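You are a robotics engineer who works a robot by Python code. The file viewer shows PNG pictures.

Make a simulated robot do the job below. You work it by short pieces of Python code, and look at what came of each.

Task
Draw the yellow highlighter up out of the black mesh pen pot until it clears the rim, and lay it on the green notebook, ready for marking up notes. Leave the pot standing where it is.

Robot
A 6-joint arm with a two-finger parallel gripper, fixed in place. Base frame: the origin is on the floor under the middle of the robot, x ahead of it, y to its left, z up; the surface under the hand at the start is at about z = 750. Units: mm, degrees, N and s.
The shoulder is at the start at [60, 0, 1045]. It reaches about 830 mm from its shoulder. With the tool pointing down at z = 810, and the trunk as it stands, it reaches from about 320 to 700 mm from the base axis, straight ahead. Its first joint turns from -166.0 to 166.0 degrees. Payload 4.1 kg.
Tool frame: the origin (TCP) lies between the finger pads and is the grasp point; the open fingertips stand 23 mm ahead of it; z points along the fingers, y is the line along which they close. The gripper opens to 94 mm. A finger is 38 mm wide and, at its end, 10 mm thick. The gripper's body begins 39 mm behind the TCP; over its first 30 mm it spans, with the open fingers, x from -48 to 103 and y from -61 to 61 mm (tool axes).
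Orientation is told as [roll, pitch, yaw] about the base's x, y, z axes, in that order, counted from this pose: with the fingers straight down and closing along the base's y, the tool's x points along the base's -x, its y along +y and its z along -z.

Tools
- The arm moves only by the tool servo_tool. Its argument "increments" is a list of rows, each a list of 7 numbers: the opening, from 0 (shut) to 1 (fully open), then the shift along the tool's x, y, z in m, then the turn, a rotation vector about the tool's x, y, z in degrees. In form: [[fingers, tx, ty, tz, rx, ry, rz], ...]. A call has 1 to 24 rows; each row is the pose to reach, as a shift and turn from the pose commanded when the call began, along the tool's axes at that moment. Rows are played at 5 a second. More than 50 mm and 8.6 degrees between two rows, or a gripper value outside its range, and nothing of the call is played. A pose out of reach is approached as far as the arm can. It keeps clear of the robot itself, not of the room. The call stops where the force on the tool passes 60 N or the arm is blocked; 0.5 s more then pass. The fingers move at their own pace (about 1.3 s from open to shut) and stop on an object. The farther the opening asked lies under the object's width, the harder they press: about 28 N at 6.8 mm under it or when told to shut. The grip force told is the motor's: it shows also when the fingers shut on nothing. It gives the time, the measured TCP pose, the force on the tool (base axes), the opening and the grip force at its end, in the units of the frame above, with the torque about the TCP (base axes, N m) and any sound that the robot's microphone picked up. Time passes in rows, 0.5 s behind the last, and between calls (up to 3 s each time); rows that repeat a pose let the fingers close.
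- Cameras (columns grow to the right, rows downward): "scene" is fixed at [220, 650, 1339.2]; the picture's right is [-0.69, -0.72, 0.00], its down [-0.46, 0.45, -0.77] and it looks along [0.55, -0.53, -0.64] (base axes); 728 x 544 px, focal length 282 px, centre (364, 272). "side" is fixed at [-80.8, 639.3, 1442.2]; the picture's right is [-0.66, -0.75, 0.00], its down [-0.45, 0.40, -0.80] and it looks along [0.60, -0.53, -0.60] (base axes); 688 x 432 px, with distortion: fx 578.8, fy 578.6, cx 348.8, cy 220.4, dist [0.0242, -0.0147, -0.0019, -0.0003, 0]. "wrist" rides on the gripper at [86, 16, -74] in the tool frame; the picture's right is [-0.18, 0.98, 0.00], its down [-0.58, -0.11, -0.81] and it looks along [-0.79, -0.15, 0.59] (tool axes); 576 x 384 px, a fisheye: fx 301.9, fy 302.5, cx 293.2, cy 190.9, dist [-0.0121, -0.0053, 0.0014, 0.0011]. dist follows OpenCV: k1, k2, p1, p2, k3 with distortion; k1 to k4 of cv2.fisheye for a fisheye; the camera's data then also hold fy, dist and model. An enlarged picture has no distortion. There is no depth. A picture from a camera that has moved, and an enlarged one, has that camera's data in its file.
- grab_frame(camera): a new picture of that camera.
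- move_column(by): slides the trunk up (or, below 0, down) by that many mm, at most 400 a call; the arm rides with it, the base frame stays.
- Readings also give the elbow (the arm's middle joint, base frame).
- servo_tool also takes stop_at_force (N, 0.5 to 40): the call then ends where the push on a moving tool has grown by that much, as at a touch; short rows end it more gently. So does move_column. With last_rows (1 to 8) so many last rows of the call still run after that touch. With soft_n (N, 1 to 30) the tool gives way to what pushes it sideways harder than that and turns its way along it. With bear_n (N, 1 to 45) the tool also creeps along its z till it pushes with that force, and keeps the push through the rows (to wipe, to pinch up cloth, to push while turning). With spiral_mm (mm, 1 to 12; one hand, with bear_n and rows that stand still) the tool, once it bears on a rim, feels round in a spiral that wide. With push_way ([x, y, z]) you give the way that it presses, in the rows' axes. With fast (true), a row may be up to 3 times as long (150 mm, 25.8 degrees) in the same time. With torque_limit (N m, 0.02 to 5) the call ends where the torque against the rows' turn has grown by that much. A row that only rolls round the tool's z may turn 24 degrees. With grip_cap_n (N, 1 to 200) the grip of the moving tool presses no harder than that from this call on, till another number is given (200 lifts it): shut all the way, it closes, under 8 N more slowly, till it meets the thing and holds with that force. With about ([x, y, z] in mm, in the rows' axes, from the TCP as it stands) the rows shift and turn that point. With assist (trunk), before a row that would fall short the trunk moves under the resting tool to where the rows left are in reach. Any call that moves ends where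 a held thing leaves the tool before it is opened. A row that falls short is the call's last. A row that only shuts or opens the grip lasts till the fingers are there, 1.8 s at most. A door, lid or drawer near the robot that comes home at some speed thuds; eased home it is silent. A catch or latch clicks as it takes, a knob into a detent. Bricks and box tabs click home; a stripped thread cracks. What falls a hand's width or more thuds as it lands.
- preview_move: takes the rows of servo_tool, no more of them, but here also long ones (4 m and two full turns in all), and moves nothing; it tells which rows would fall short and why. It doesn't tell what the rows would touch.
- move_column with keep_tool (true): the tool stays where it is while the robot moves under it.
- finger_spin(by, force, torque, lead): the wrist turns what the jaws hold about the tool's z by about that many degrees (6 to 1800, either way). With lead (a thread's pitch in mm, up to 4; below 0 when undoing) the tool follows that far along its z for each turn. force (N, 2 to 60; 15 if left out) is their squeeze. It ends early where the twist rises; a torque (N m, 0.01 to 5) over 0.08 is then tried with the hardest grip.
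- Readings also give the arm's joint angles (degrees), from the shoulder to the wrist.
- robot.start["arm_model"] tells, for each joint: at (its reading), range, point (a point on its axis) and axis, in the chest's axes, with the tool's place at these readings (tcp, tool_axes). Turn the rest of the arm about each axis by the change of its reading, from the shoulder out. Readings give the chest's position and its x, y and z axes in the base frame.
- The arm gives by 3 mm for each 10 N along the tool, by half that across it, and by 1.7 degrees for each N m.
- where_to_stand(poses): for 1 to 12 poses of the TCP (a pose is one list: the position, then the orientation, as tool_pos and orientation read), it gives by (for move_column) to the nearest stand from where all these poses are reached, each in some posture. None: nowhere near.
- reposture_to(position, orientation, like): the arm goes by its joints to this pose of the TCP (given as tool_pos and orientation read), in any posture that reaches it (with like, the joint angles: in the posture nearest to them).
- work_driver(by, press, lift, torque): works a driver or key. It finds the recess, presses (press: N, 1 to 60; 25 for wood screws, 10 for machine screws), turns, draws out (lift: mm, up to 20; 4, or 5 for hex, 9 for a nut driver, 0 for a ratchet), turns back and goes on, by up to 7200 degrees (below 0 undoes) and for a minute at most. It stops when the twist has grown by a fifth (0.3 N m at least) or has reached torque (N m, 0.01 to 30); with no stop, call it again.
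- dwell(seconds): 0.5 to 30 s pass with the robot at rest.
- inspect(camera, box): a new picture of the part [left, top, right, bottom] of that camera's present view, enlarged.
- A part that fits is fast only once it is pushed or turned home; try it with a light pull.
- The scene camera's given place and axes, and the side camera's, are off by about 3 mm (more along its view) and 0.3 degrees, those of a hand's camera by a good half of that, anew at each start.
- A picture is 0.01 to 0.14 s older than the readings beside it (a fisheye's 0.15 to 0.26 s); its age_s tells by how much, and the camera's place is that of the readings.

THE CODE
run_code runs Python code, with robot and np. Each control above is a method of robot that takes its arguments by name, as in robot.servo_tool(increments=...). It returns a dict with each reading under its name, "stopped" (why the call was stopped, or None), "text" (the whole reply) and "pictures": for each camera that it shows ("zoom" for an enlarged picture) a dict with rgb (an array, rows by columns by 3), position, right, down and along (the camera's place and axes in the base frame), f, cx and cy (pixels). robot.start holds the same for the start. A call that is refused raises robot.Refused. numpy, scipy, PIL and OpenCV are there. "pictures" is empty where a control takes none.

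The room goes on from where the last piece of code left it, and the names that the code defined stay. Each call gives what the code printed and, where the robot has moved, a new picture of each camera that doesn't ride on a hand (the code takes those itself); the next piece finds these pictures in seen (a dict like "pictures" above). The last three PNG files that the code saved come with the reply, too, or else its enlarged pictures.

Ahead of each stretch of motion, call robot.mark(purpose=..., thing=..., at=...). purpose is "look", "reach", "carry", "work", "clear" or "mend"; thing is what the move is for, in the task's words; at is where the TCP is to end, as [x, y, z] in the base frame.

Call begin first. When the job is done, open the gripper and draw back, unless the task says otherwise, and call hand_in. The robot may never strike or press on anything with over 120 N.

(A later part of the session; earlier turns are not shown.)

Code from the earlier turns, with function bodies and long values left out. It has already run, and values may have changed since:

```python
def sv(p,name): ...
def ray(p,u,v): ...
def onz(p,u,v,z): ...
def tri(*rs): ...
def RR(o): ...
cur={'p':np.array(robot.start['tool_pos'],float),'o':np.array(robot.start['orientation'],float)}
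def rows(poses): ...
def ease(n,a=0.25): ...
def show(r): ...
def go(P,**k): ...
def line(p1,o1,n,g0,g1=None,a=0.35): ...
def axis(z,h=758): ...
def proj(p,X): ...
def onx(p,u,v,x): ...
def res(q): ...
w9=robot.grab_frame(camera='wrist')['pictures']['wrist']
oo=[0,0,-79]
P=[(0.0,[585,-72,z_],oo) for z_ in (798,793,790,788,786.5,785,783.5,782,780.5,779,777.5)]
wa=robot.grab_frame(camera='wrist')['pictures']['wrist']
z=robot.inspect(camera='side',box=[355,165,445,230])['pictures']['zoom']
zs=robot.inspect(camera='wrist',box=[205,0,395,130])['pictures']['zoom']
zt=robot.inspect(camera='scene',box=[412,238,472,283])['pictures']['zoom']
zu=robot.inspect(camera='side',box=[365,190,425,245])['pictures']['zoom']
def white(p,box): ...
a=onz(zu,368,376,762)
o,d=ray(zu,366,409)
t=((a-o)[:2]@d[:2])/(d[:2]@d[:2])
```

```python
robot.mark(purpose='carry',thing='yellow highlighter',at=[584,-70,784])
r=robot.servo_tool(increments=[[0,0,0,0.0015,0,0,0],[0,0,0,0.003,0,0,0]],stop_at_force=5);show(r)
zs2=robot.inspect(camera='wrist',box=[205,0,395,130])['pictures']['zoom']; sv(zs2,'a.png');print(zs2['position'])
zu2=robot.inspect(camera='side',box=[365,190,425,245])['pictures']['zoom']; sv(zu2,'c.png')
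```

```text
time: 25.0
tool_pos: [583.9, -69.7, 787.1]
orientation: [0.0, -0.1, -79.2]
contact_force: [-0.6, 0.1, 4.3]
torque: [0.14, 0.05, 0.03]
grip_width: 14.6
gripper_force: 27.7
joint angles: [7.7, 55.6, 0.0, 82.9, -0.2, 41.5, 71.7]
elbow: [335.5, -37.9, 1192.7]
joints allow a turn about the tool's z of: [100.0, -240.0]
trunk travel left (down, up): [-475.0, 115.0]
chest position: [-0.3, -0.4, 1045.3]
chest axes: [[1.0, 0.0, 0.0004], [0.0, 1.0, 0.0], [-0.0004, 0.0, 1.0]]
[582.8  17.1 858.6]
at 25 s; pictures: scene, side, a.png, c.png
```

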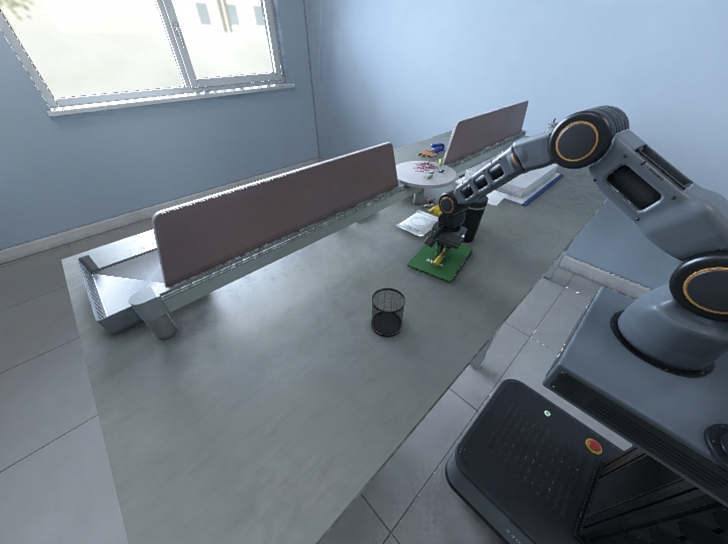

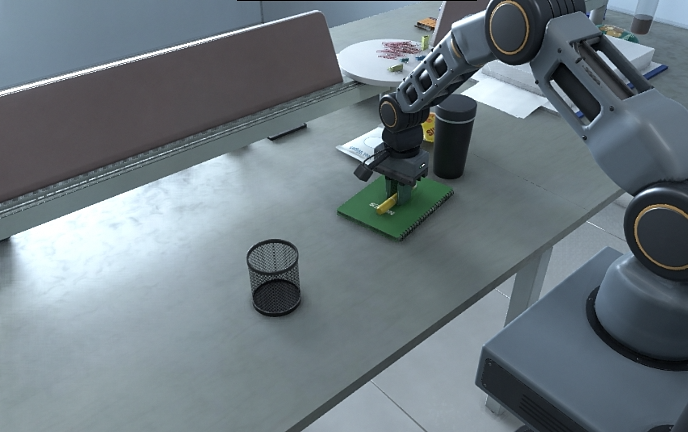

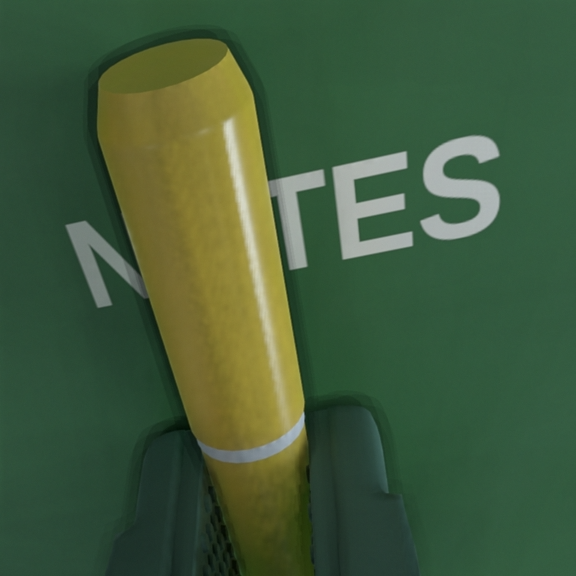

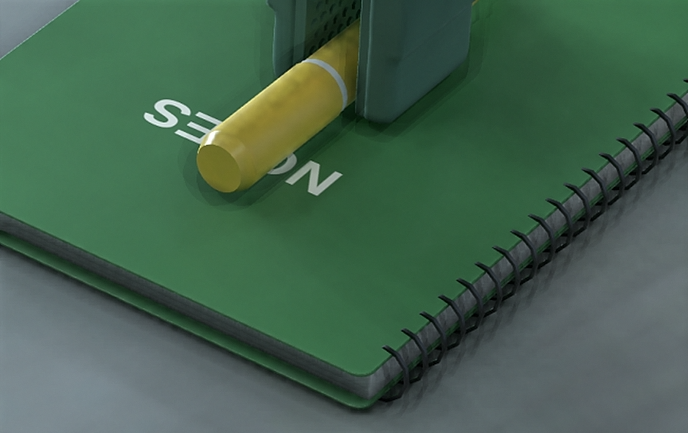

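```python
robot.mark(purpose='clear',thing='yellow highlighter',at=[584,-70,787.5])
r=robot.servo_tool(increments=[[g,0,0,-0.0025,0,0,0] for g in (0.0,0.14,0.19,0.24,0.3,0.38)]);show(r)
wb=robot.grab_frame(camera='wrist')['pictures']['wrist']; sv(wb,'a.png'); print(wb['position'])
zu3=robot.inspect(camera='side',box=[355,165,445,230])['pictures']['zoom']; sv(zu3,'c.png')
```

```text
time: 26.5
tool_pos: [583.8, -69.2, 786.9]
orientation: [0.0, -0.1, -79.2]
contact_force: [-0.5, -0.6, 0.4]
mean force: [0.0, -0.01, 0.25]
torque: [0.02, -0.02, -0.01]
grip_width: 35.6
gripper_force: 0.1
joint angles: [7.6, 55.5, 0.0, 83.0, -0.1, 41.5, 71.6]
elbow: [335.5, -37.9, 1192.7]
joints allow a turn about the tool's z of: [100.0, -240.0]
trunk travel left (down, up): [-475.0, 115.0]
chest position: [-0.0, -0.3, 1045.2]
chest axes: [[1.0, 0.0, 0.0], [0.0, 1.0, 0.0], [0.0, 0.0, 1.0]]
[582.7  17.5 858.6]
at 27 s; pictures: scene, side, a.png, c.png
```

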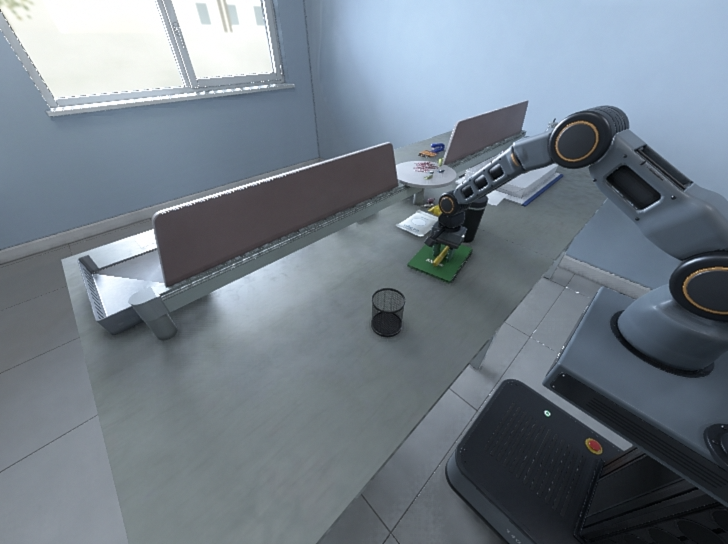

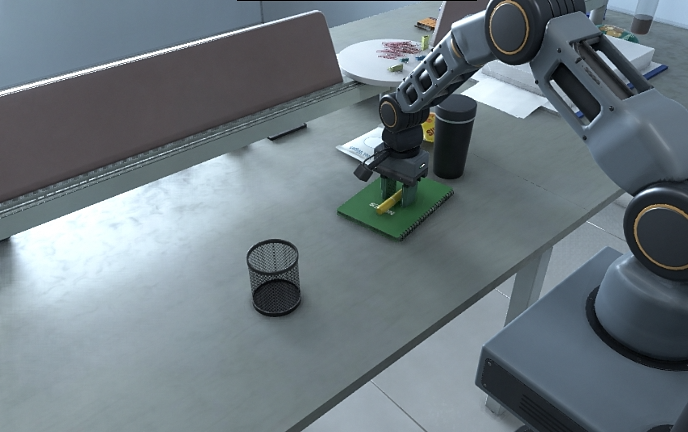

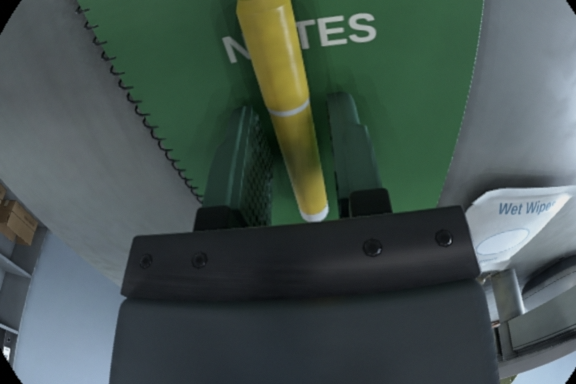

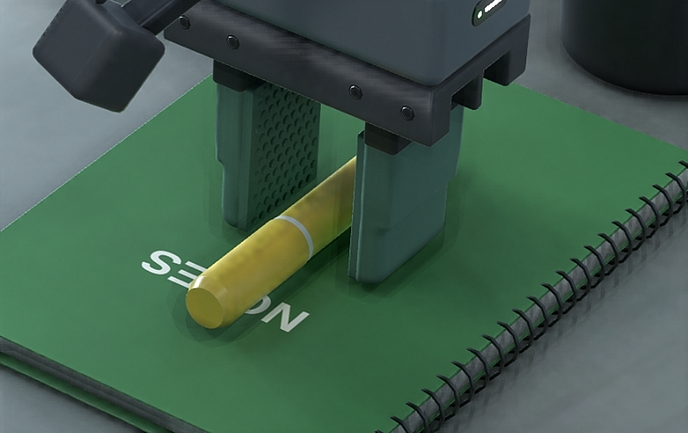

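```python
cur['p']=np.array([584,-70,787.]);cur['o']=np.array([0,0,-79.])
tgt=np.array([540,-60,950.]);p0=cur['p'].copy();c=np.array([584,-70,880.])
P=[(0.38+0.62*s,(1-s)**2*p0+2*s*(1-s)*c+s*s*tgt,[0,0,-79]) for s in ease(9,0.35)]
P[-1]=(1.0,)+P[-1][1:]
robot.mark(purpose='clear',thing='yellow highlighter',at=list(tgt))
r=go(P)
zf=robot.inspect(camera='side',box=[320,120,500,250])['pictures']['zoom']; sv(zf,'a.png')
zg2=robot.inspect(camera='side',box=[225,225,325,325])['pictures']['zoom']; sv(zg2,'b.png')
z=robot.inspect(camera='scene',box=[395,225,485,295])['pictures']['zoom']; sv(z,'c.png')
```

```text
time: 28.7
tool_pos: [540.7, -61.5, 950.2]
orientation: [0.1, -0.2, -79.2]
contact_force: [-1.0, -0.4, -0.2]
torque: [0.01, -0.01, 0.0]
grip_width: 92.8
gripper_force: 0.1
joint angles: [7.2, 30.5, 0.0, 95.4, -0.2, 54.0, 72.0]
elbow: [247.6, -25.5, 1296.1]
joints allow a turn about the tool's z of: [100.0, -240.0]
trunk travel left (down, up): [-475.0, 115.0]
chest position: [-0.1, -0.3, 1045.2]
chest axes: [[1.0, 0.0, 0.0001], [0.0, 1.0, -0.0001], [-0.0001, 0.0001, 1.0]]
at 29 s; pictures: scene, side, a.png, b.png, c.png
```

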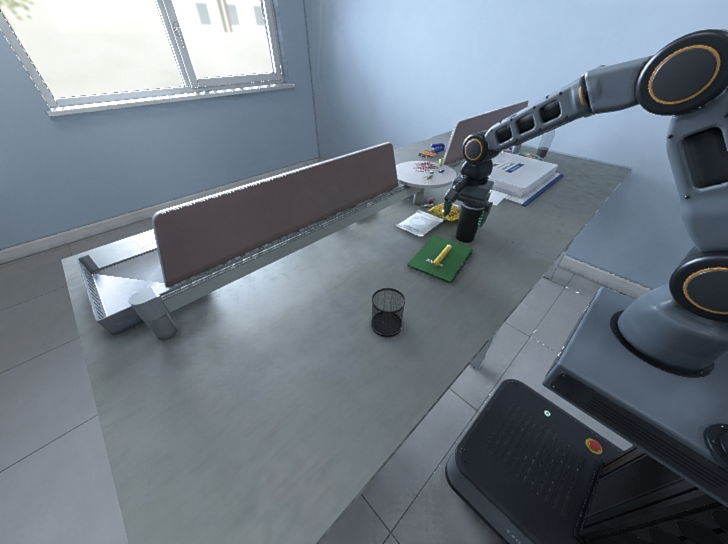

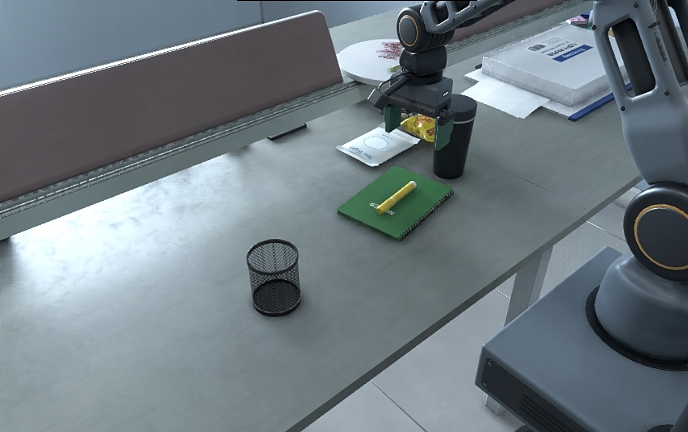

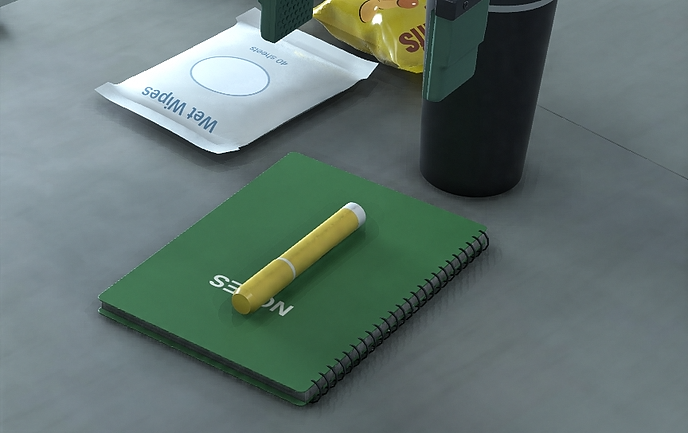

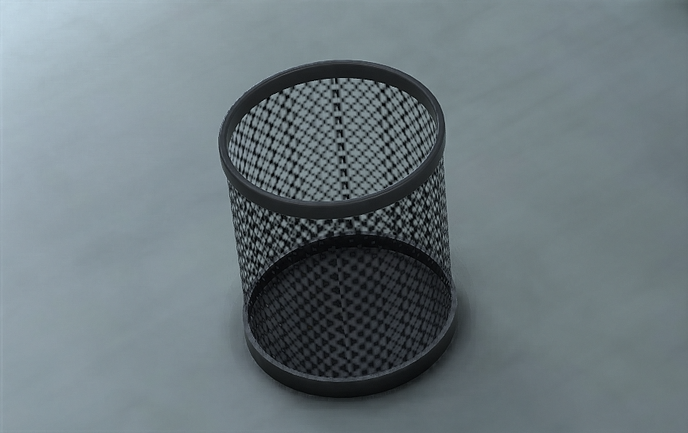

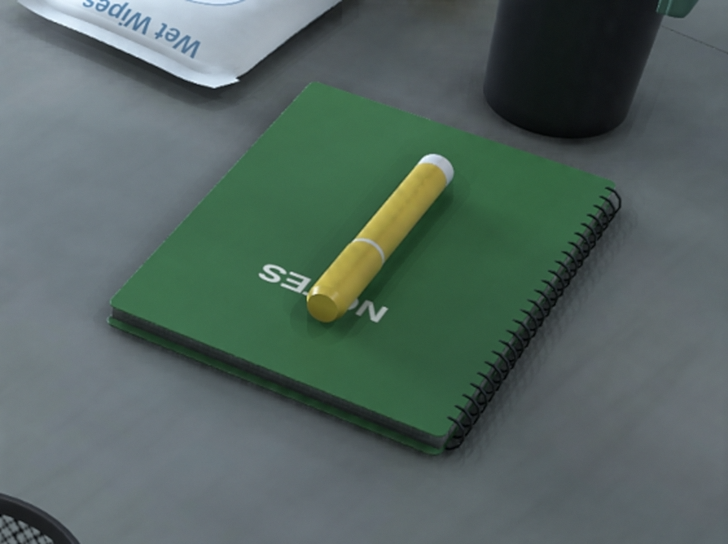

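Request:
hand_in()

```text
Handed in.
```

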